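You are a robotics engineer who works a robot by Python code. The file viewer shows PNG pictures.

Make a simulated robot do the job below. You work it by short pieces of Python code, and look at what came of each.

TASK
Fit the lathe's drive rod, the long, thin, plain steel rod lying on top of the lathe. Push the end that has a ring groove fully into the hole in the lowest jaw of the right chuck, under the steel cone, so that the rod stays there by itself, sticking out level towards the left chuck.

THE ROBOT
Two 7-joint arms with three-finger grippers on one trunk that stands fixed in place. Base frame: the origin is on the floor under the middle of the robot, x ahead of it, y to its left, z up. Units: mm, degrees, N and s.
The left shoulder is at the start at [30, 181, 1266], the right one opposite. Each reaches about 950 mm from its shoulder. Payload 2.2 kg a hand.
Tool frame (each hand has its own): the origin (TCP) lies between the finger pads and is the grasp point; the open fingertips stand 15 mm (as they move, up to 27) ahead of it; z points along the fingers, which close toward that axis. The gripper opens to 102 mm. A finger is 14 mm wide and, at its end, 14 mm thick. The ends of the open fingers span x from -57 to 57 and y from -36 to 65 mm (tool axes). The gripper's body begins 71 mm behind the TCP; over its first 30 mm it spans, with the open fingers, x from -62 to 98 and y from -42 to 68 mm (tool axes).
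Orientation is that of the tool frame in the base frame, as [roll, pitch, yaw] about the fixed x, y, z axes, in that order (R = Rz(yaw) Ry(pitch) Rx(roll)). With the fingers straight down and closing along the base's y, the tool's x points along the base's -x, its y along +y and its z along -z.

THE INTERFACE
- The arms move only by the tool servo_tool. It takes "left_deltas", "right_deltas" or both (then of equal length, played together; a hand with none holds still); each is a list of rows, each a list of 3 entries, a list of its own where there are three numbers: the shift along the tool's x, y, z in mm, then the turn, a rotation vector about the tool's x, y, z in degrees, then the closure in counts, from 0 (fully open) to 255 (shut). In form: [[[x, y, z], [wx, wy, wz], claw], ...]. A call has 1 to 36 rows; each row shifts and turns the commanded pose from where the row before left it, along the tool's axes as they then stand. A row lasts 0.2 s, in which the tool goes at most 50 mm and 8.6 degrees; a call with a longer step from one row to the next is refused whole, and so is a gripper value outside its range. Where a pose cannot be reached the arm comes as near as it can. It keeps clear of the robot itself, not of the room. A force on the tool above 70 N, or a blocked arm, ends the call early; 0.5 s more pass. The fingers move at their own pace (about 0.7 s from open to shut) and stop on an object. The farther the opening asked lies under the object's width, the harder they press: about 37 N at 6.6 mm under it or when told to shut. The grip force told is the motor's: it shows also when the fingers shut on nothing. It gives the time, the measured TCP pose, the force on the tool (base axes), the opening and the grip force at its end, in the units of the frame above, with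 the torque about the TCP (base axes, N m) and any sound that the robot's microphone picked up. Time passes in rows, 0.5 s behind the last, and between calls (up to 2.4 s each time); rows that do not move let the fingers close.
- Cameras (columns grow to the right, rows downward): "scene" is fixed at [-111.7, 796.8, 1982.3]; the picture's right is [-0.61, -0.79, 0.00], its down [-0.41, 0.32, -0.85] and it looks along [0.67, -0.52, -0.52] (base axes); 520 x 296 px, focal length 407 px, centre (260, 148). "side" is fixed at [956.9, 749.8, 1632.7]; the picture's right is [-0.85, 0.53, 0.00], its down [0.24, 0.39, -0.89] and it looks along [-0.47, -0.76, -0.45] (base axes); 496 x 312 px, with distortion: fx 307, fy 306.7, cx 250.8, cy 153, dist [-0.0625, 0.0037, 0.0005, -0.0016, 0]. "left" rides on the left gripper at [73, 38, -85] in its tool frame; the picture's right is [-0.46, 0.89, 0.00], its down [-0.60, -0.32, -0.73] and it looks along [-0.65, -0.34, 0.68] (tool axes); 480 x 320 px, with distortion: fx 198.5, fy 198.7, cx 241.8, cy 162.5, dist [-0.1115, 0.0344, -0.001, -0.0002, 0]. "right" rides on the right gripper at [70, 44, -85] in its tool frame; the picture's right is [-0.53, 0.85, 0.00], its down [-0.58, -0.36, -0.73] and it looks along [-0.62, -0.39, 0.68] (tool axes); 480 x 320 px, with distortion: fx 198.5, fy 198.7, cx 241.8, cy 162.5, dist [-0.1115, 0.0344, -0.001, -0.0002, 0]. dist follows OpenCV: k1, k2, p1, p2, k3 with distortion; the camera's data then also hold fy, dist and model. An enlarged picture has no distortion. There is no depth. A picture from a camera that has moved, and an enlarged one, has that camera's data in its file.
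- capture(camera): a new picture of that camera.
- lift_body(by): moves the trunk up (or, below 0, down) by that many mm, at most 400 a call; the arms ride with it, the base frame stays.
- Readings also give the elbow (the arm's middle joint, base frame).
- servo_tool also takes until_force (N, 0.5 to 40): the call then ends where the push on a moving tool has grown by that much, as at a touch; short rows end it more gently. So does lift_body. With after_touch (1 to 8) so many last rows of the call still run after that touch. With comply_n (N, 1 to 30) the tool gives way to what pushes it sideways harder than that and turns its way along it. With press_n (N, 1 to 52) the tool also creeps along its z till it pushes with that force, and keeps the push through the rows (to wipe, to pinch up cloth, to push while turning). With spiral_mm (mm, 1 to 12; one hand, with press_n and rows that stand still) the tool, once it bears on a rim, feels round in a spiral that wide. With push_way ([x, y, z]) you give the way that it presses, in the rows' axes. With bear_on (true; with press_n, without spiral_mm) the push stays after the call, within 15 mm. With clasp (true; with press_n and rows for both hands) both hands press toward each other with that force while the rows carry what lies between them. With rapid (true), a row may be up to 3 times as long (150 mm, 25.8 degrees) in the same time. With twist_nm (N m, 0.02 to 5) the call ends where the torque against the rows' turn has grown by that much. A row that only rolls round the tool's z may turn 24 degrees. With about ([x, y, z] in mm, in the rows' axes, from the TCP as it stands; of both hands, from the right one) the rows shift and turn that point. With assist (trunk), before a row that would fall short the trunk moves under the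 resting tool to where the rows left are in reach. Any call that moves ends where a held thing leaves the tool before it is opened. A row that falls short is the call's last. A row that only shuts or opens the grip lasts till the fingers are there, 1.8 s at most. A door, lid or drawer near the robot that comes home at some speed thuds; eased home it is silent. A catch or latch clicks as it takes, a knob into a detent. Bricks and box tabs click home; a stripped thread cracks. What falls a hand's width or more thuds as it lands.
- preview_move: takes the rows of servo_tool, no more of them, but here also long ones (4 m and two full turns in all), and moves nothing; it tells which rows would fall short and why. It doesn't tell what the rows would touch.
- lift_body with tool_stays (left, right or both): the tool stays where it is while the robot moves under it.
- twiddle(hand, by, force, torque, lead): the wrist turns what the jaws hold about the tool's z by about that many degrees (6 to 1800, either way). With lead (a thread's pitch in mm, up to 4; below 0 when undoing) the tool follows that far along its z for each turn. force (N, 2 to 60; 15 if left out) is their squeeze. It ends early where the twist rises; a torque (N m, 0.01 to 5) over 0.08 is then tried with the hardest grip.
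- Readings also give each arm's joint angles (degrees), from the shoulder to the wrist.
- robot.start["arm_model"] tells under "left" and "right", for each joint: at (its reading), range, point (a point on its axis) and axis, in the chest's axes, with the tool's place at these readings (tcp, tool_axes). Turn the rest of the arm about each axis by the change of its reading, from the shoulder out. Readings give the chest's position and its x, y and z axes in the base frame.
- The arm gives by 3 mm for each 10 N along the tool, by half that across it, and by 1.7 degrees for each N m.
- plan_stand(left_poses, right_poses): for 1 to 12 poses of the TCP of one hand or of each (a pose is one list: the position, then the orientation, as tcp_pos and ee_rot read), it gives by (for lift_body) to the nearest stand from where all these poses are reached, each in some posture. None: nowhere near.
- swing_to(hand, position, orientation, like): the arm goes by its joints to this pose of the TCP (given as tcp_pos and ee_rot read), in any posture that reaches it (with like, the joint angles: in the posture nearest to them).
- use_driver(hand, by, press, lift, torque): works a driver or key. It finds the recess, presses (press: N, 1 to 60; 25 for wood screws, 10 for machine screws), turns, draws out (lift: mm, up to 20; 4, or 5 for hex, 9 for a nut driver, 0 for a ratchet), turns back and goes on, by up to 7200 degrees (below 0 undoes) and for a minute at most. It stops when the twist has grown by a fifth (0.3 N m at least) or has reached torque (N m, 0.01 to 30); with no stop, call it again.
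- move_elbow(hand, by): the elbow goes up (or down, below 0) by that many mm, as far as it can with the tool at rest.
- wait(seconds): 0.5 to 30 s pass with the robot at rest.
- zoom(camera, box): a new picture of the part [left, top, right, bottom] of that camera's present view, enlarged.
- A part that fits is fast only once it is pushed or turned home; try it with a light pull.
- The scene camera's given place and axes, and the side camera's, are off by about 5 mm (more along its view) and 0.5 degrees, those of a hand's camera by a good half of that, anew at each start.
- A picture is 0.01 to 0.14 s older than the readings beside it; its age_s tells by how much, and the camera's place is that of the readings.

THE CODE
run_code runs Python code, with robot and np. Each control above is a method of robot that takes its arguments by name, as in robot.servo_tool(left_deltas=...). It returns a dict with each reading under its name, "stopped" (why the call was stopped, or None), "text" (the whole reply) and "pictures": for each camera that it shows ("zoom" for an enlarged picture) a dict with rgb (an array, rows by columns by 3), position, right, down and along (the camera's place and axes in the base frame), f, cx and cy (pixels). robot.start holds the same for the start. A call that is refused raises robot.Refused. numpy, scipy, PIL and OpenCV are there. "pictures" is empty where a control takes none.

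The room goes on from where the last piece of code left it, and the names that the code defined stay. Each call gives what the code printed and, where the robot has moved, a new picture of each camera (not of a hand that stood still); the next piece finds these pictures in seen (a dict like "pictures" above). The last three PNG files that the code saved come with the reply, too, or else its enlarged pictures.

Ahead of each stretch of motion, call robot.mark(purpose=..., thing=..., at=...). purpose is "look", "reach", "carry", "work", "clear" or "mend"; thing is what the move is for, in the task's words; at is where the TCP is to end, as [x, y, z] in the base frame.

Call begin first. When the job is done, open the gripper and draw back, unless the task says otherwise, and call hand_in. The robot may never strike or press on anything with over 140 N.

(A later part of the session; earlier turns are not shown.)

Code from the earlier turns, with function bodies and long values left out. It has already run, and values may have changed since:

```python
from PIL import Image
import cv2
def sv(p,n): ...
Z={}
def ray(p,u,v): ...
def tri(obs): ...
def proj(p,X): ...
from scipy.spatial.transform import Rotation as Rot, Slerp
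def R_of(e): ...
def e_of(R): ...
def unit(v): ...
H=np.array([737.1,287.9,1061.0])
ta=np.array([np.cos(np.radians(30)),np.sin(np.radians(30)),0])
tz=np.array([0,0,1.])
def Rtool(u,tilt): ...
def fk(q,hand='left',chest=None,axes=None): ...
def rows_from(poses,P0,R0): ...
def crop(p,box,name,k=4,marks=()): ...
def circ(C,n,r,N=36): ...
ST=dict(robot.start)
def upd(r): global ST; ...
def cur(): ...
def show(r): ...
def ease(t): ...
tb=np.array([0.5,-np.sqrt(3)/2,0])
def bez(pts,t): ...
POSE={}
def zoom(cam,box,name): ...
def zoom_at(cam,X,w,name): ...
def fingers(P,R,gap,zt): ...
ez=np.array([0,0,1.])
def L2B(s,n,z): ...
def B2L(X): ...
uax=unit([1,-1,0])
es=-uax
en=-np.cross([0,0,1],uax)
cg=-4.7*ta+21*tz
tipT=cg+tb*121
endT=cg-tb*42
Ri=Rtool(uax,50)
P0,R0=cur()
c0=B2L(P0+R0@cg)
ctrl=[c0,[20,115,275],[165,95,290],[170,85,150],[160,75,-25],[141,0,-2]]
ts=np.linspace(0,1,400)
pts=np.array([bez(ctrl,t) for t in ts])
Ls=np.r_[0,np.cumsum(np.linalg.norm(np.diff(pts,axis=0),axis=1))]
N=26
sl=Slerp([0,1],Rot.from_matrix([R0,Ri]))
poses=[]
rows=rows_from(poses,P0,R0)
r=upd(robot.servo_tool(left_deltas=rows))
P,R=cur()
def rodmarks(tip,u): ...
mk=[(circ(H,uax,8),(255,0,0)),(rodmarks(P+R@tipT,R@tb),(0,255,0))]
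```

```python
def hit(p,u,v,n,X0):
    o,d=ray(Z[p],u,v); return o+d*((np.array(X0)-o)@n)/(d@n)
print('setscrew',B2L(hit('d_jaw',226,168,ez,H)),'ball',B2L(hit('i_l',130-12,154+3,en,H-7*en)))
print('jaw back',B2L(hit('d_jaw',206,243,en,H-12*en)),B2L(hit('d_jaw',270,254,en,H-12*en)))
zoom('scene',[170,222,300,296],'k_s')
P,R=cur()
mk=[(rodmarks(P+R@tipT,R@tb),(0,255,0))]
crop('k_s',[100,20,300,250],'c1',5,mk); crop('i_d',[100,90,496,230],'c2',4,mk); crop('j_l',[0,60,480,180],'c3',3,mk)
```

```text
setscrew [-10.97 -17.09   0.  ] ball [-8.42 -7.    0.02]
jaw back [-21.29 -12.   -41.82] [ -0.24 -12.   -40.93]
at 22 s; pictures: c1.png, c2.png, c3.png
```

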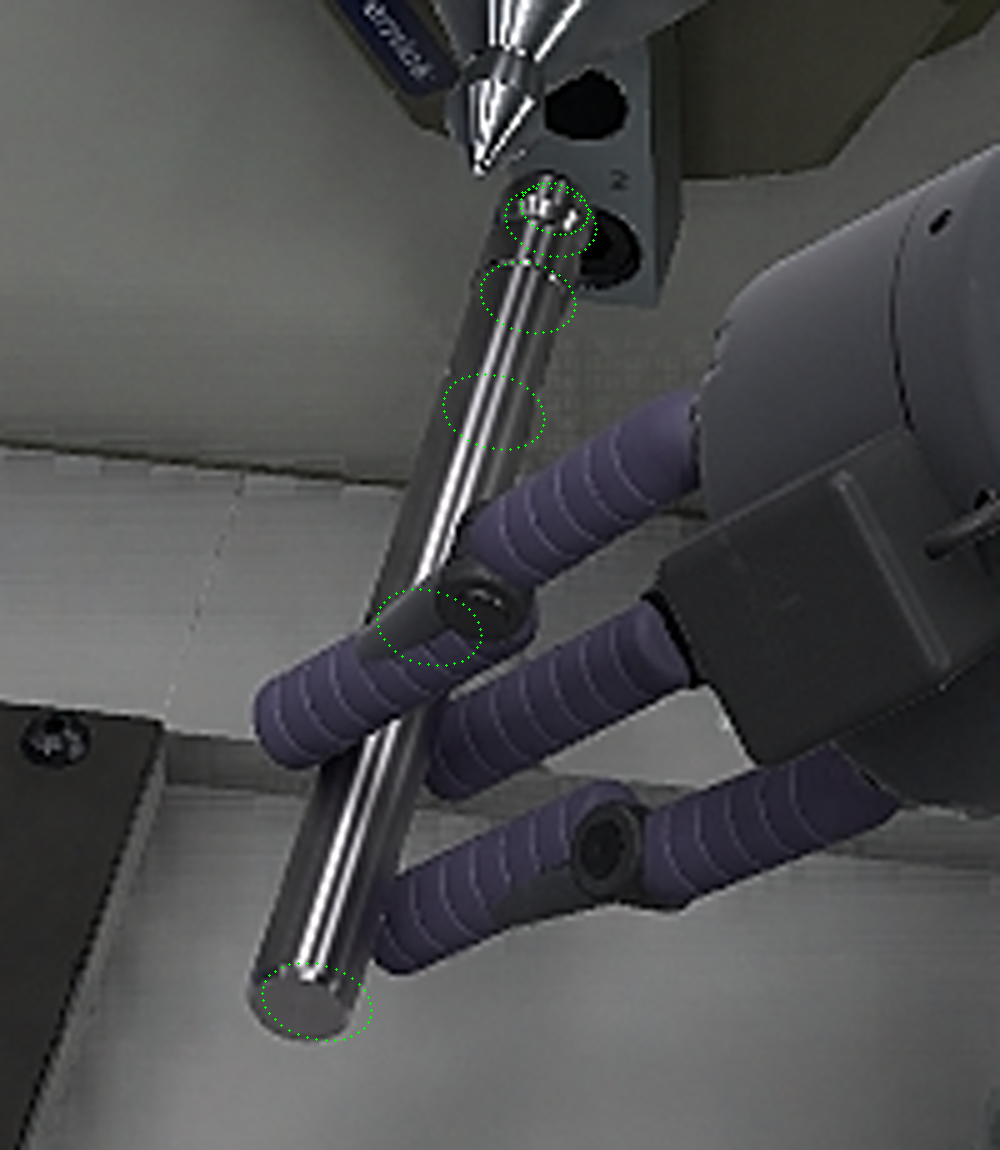

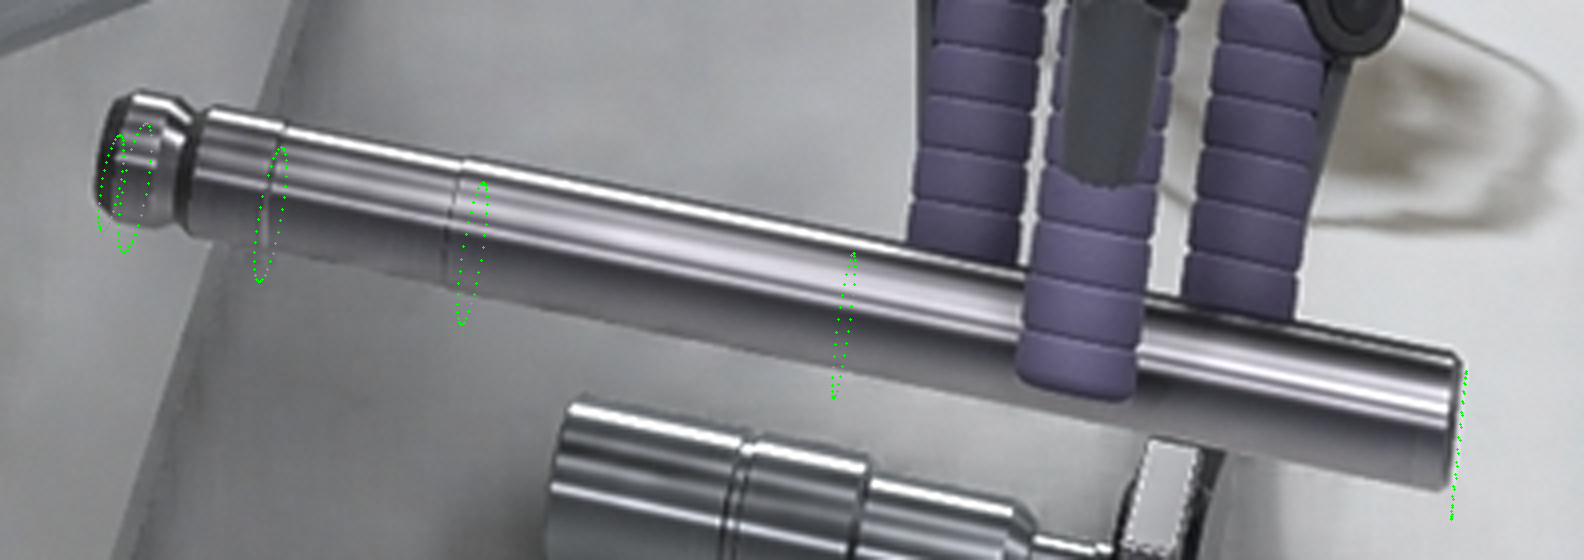

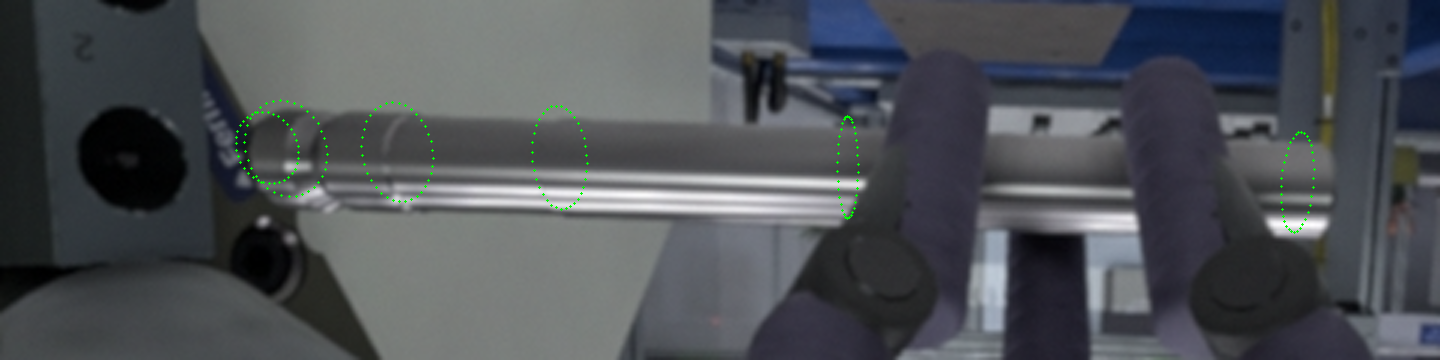

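```python
P0,R0=cur(); tip0=P0+R0@tipT
tipAim=L2B(0,-0.6,-2.35)   # model tip position when the real tip is on the hole's centre
R1=Rot.from_euler('z',0.6,degrees=True).as_matrix()@R0; sl=Slerp([0,1],Rot.from_matrix([R0,R1]))
poses=[]
for i in range(1,6):
    t=ease(i/5); R=sl(t).as_matrix(); poses.append((tip0+(tipAim+es*3-tip0)*t-R@tipT,R,255))
robot.mark(purpose='carry',thing='drive rod',at=[float(x) for x in poses[-1][0]])
r=upd(robot.servo_tool(left_deltas=rows_from(poses,P0,R0),until_force=5)); show(r)
P,R=cur(); POSE['m']=cur(); print(B2L(P+R@tipT),B2L(P+R@endT))
def look(n):
    zoom_at('scene',L2B(22,0,0),45,n+'_s'); zoom_at('side',L2B(22,0,-5),40,n+'_d'); zoom_at('left',L2B(12,0,0),100,n+'_l')
look('m')
```

```text
{'stopped': None, 'time': 24.1, 'left_tcp_pos': [638.4, 360.9, 1070.1], 'left_ee_rot': [-149.2, 41.7, -92.4], 'left_ft_force': [-0.1, -0.3, -3.3], 'left_moment': [0.08, 0.11, -0.01], 'left_finger_gap': 21.9, 'left_gripper_force': 35.4, 'left_joint angles': [15.0, 35.5, 67.5, 44.7, -123.6, 43.3, 165.6], 'left_elbow': [305.2, 273.0, 1494.0], "left joints allow a turn about the tool's z of": [350.0, -20.0], 'chest position': [4.1, 0.1, 1449.2]}
[ 0.65 -2.35 -0.95] [163.64  -0.47  -0.7 ]
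at 24 s; pictures: scene, left, side, m_s.png, m_d.png, m_l.png
```

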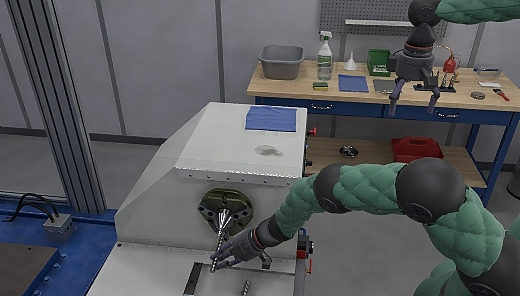

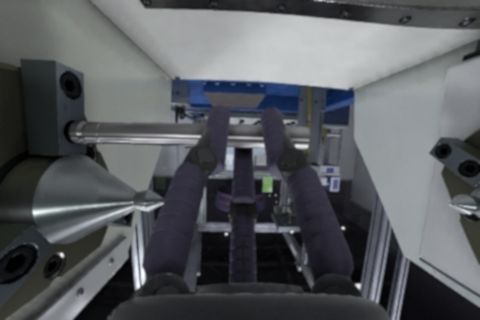

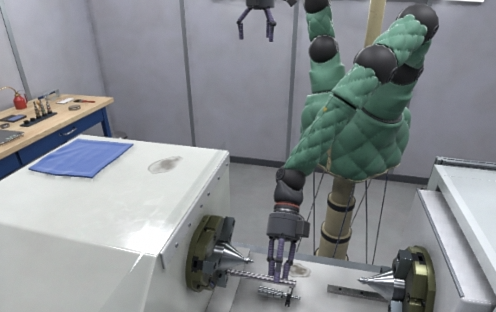

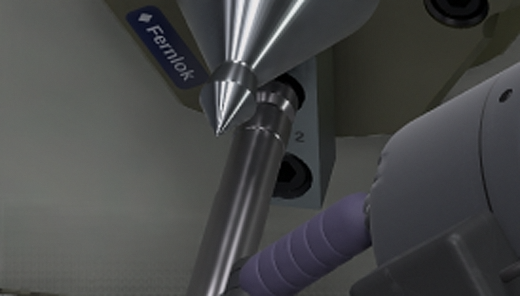

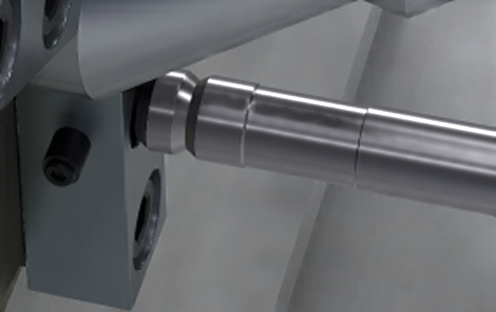

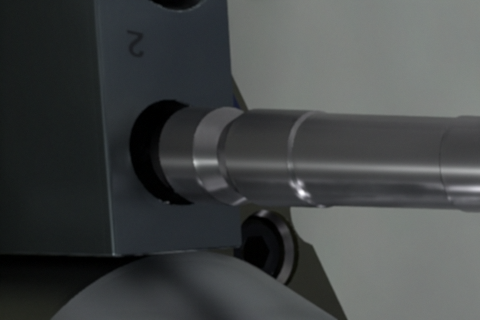

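```python
def FL(r):
    f=np.array(r.get('left_mean force',r['left_ft_force'])); m=np.array(r['left_moment']); return np.array([f@es,f@en,f@ez]),np.array([m@es,m@en,m@ez])
def rep(r):
    P,R=cur(); print(r['stopped'],'| tip',B2L(P+R@tipT),'end',B2L(P+R@endT),'F,M',*FL(r),'gap',r['left_finger_gap'],[l for l in r['text'].split('\n') if not l.startswith(('left_','right_','chest','trunk','left joints'))])
P0,R0=cur(); lat=en*0.9-ez*0.5
robot.mark(purpose='work',thing='drive rod into the hole in the lowest jaw',at=[float(x) for x in P0+lat+uax*22])
poses=[(P0+lat*min(1,i/2)+uax*(1.5*i),R0,255) for i in range(1,18)]
r=upd(robot.servo_tool(left_deltas=rows_from(poses,P0,R0),until_force=16)); rep(r)
look('n')
```

```text
stopped in row 16 (left hand): the force on the tool changed by as much as was asked; the commanded pose now lies on the row's line, as far along as the tool got | tip [-12.06  -2.1   -2.36] end [150.89   1.87  -2.84] F,M [ 4.53 -0.57 -1.  ] [-0.04  0.01  0.12] gap 21.9 ['time: 27.8', "stopped in row 16 (left hand): the force on the tool changed by as much as was asked; the commanded pose now lies on the row's line, as far along as the tool got"]
at 28 s; pictures: scene, left, side, n_s.png, n_d.png, n_l.png
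```

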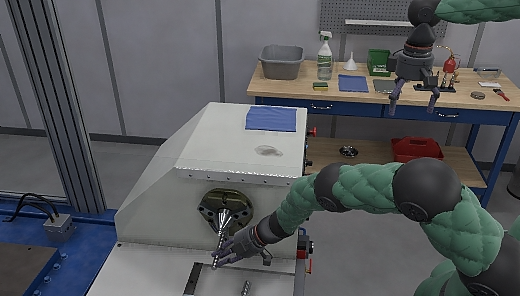

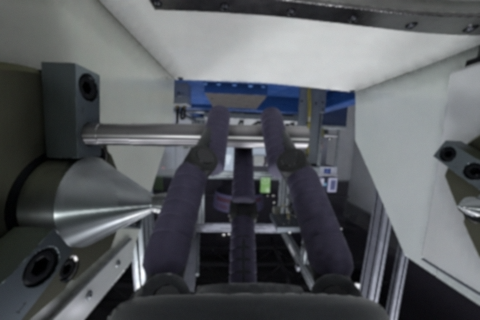

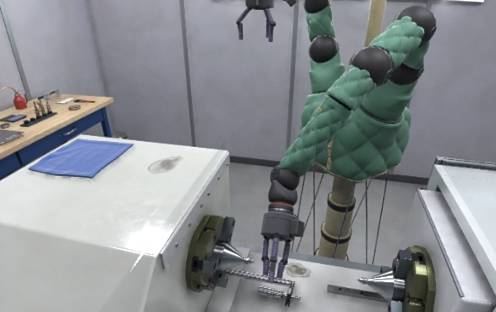

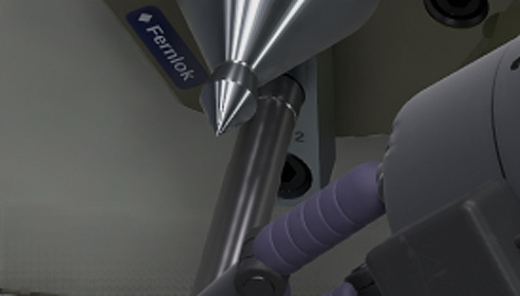

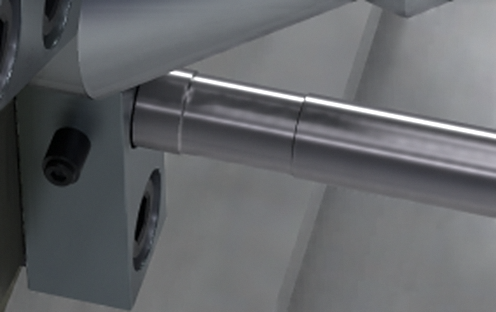

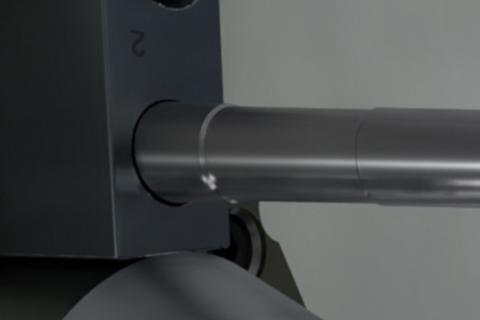

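```python
P0,R0=cur(); tip0=P0+R0@tipT
R1=Rot.from_euler('z',-1.2,degrees=True).as_matrix()@R0; sl=Slerp([0,1],Rot.from_matrix([R0,R1]))
robot.mark(purpose='work',thing='drive rod into the hole in the lowest jaw',at=[float(x) for x in tip0+uax*9-R1@tipT])
poses=[]
for i in range(1,17):
    R=sl(min(1,i/4)).as_matrix(); poses.append((tip0+uax*1.4*i-R@tipT,R,255))
r=upd(robot.servo_tool(left_deltas=rows_from(poses,P0,R0),until_force=26)); rep(r)
look('o')
```

```text
None | tip [-22.82  -4.73  -5.13] end [140.13  -1.51  -3.21] F,M [28.64  0.78  2.3 ] [ 0.03 -0.27  0.59] gap 21.9 ['time: 31.6']
at 32 s; pictures: scene, left, side, o_s.png, o_d.png, o_l.png
```

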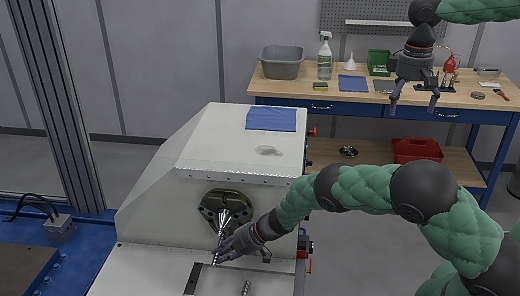

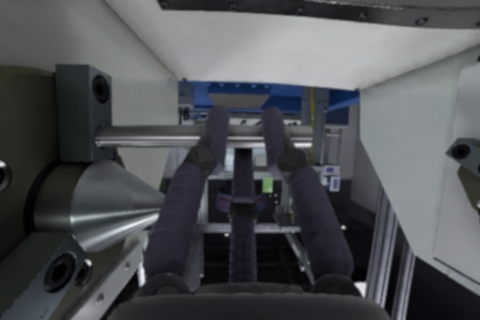

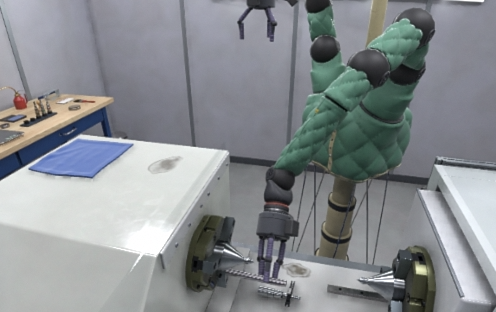

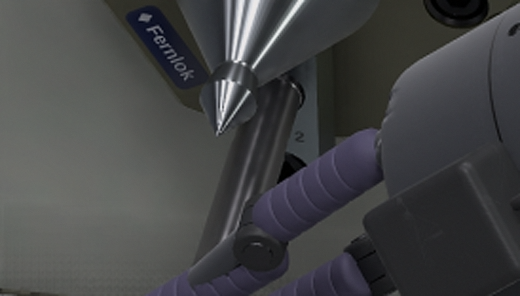

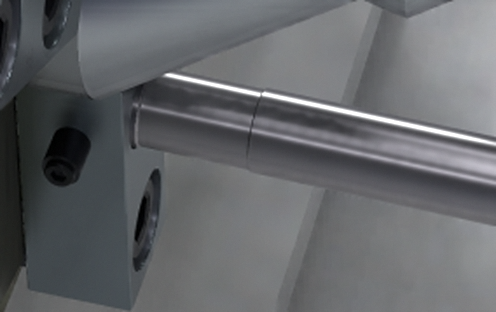

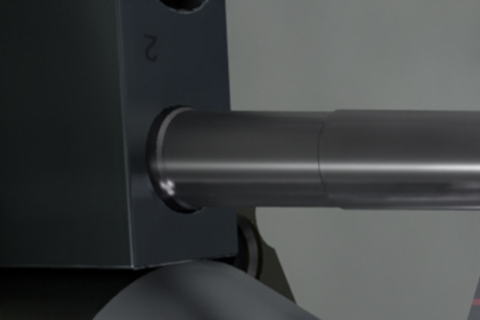

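```python
print(ST['text'])
zoom_at('side',L2B(3,0,0),16,'t1'); zoom_at('left',L2B(3,0,0),50,'t2')
im=np.vstack([Z[k]['rgb'][50:200,20:400] for k in('j_d','n_d','o_d')]); Image.fromarray(cv2.resize(im,None,fx=2.6,fy=2.6,interpolation=cv2.INTER_CUBIC)).save('c1.png')
```

```text
time: 31.6
left_tcp_pos: [656.2, 345.1, 1067.2]
left_ee_rot: [-149.9, 42.0, -92.4]
left_ft_force: [-20.8, 19.7, 2.3]
left_moment: [0.17, 0.21, 0.59]
left_finger_gap: 21.9
left_gripper_force: 36.2
left_joint angles: [12.4, 40.9, 63.5, 41.9, -118.4, 44.2, 161.7]
left_elbow: [317.8, 260.3, 1487.3]
right_tcp_pos: [411.2, -72.9, 1536.2]
right_ee_rot: [-179.9, -0.1, 180.0]
right_ft_force: [-0.2, -0.4, 1.4]
right_moment: [-0.02, -0.02, 0.0]
right_finger_gap: 99.5
right_gripper_force: 0.0
right_joint angles: [-28.3, -1.3, 21.6, 90.8, -17.8, 79.3, 33.3]
right_elbow: [116.4, -256.4, 1797.1]
left joints allow a turn about the tool's z of: [350.0, -30.0]
trunk travel left (down, up): [-535.0, 5.0]
chest position: [0.2, 4.3, 1450.8]
chest axes: [[1.0, 0.0003, -0.0003], [-0.0003, 1.0, -0.0028], [0.0003, 0.0028, 1.0]]
at 32 s; pictures: t1.png, t2.png, c1.png
```

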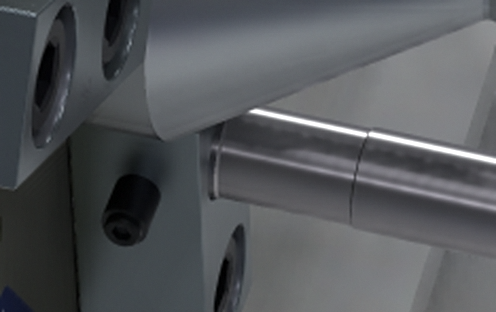

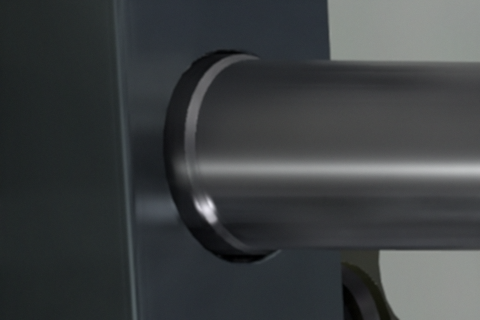

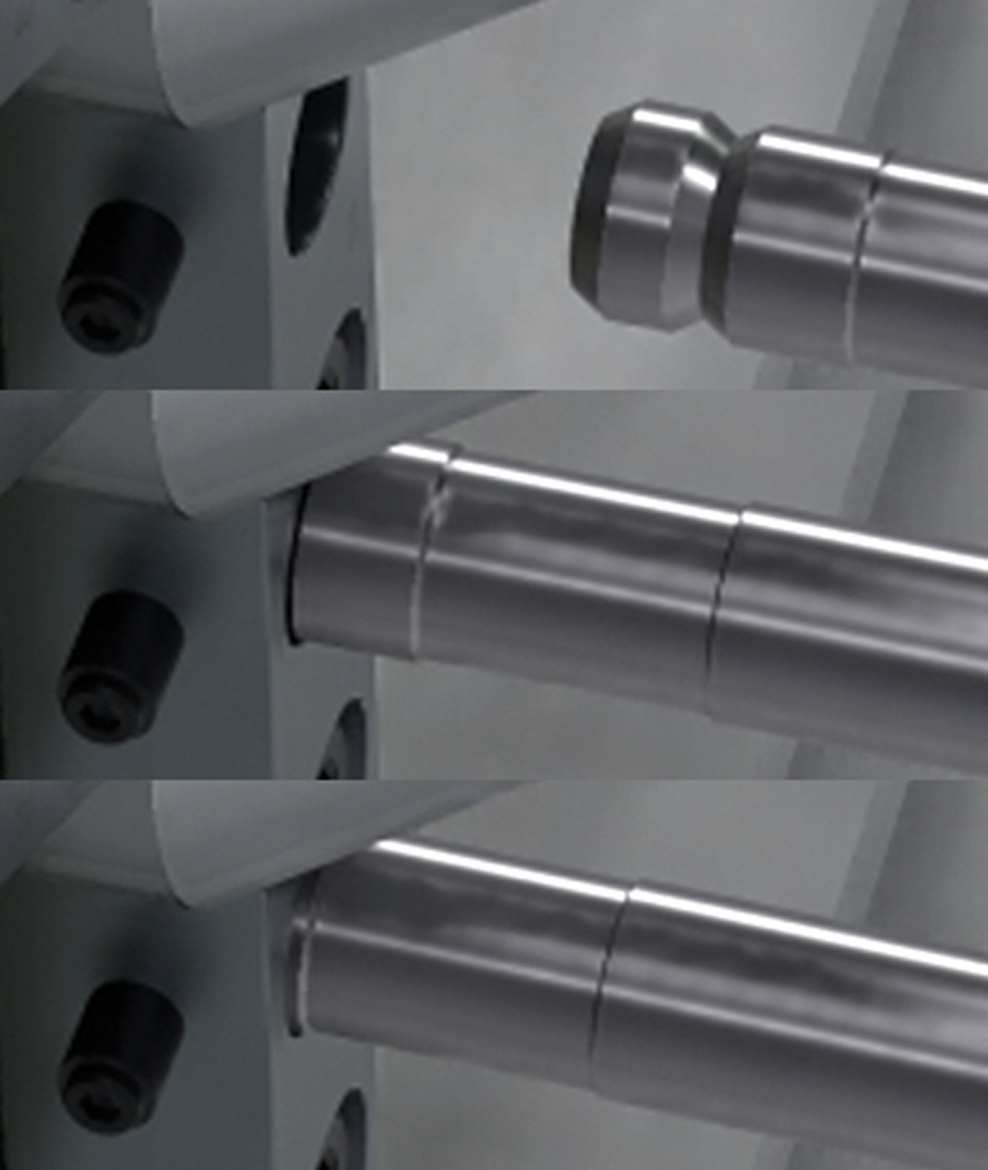

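```python
def s_of(p,u,v):
    o,d=ray(Z[p],u,v); A=np.c_[es,-d]; x=np.linalg.lstsq(A,o-H,rcond=None)[0]; return round(float(x[0]),2)
def c(u,v): return ((u+.5)/2.6-.5+20,((v%390)+.5)/2.6-.5+50)
for n,p,u,v in [('hole','j_d',322,143),('tip','j_d',590,195),('groove','j_d',726,223),('ring','j_d',868,258),('ring n','n_d',435,552),('step n','n_d',725,610),('step o','o_d',611,984)]:
    print(n,s_of(p,*c(u,v)))
print('step j',s_of('j_d',1162/3+80,336/3+60))
Hs=hit('j_d',*c(322,143),en,H)
print('hole',B2L(Hs),'screw',B2L(hit('j_d',*c(104,322),ez,Hs)),B2L(hit('j_d',*c(137,240),ez,Hs)))
print('jaw',B2L(hit('j_d',133,309,en,H-12*en)),B2L(hit('j_d',29,290,en,H-12*en)))
```

```text
hole -0.03
tip 20.6
groove 31.0
ring 41.86
ring n 8.66
step n 30.89
step o 22.27
step j 64.11
hole [ 0.27 -0.    1.71] screw [-10.32 -19.1    1.71] [-10.29 -11.56   1.71]
jaw [  0.23 -12.   -40.91] [-21.1  -12.   -41.48]
at 32 s; pictures: none, as the robot has not moved
```

```python
P0,R0=cur()
robot.mark(purpose='work',thing='drive rod (light pull to check the fit)',at=[float(x) for x in P0+es*2])
poses=[(P0+es*10*ease(i/5),R0,255) for i in range(1,6)]
r=upd(robot.servo_tool(left_deltas=rows_from(poses,P0,R0))); rep(r)
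f=FL(r)[0][0]
if f>-2.5:
    P0,R0=cur(); d=(f+4.5)*0.48; n=max(3,int(np.ceil(d/0.9)))
    poses=[(P0+es*d*i/n,R0,255) for i in range(1,n+1)]
    r=upd(robot.servo_tool(left_deltas=rows_from(poses,P0,R0),until_force=float(f+6))); rep(r)
look('q')
```

```text
None | tip [-23.33  -3.46  -3.9 ] end [139.66  -2.33  -3.52] F,M [ 9.05 -1.41 -0.8 ] [ 0.04 -0.16  0.44] gap 21.9 ['time: 32.7']
None | tip [-23.15  -1.85  -1.93] end [139.84  -3.47  -2.57] F,M [-6.51 -1.27 -1.1 ] [0.08 0.05 0.18] gap 21.9 ['time: 34.5']
at 34 s; pictures: scene, side, q_s.png, q_d.png, q_l.png
```

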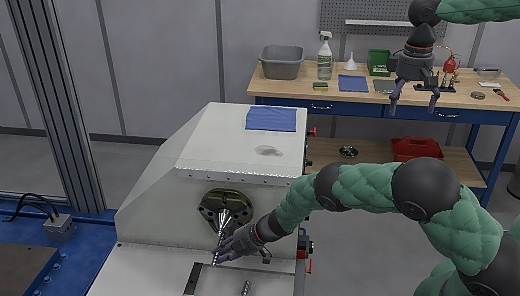

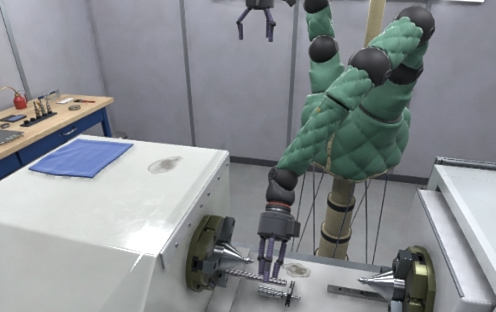

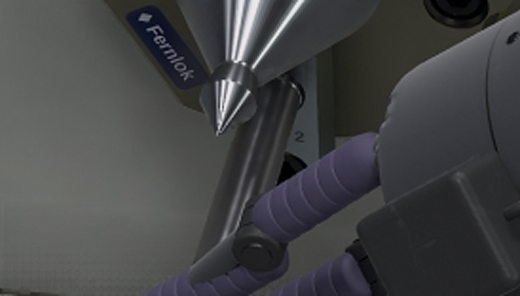

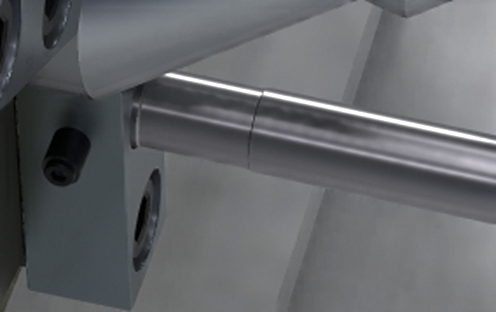

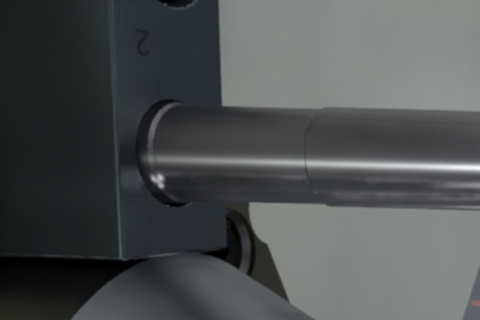

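```python
P0,R0=cur(); P1=P0+uax*2.8
back=-R0[:,2]; Pe=P1+back*135+es*35+ez*25
poses=[(P0+uax*1.5,R0,255),(P1,R0,255),(P1,R0,175),(P1,R0,135),(P1,R0,120)]
R1=Rtool(uax,42); sl=Slerp([0,1],Rot.from_matrix([R0,R1]))
for i in range(1,10):
    t=ease(i/9); poses.append((bez([P1,P1+back*70,Pe],t),sl(t*t).as_matrix(),120*(1-t*t)))
rows=rows_from(poses,P0,R0); pv=robot.preview_move(left_deltas=rows)['text']; print(pv)
if pv.startswith('every'):
    robot.mark(purpose='clear',thing='drive rod',at=[float(x) for x in Pe])
    r=upd(robot.servo_tool(left_deltas=rows)); rep(r)
    zoom_at('side',L2B(22,0,-5),40,'f_d'); zoom_at('side',L2B(80,0,0),100,'f_d2'); zoom_at('scene',L2B(50,0,0),110,'f_s')
```

```text
every row is in reach
None | tip [ 12.7  102.9  106.39] end [175.7  103.12 106.78] F,M [-0.07 -0.07  0.3 ] [-0.02  0.01  0.01] gap 100.1 ['time: 38.7']
at 39 s; pictures: scene, left, side, f_d.png, f_d2.png, f_s.png
```

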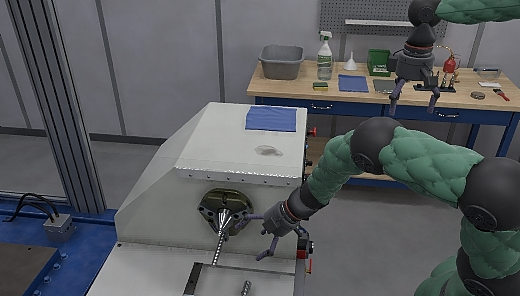

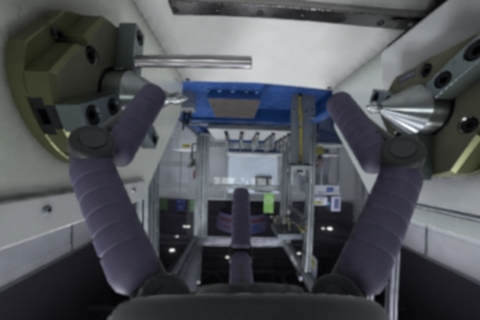

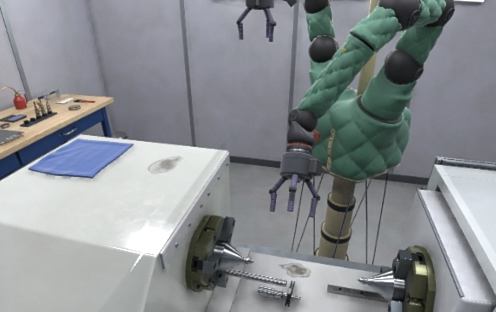

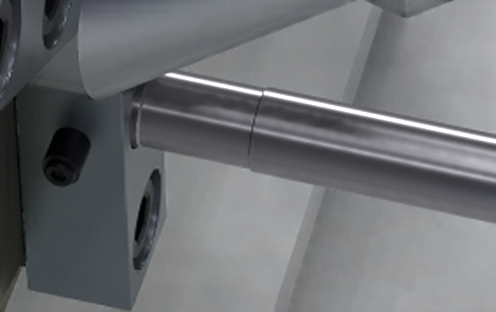

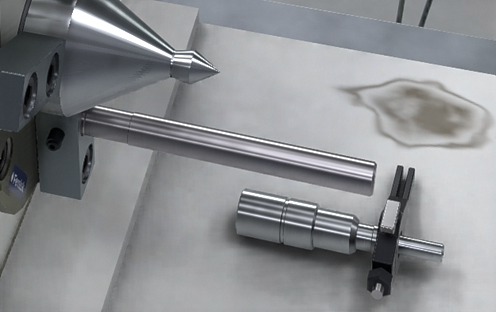

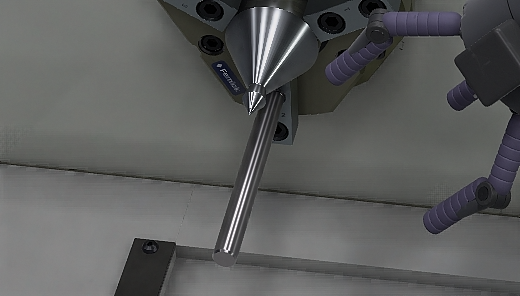

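```python
X,e=tri([('f_s',225,259),('f_d2',375,179)]); print(B2L(X),e)
print('step',s_of('f_d',255.5,128),'before',s_of('o_d',254.7,128))
```

```text
[143.08  -1.48  -1.96] [1.7, 1.7]
step 22.42 before 22.27
at 39 s; pictures: none, as the robot has not moved
```

Request:
hand_in()

```text
Handed in.
```

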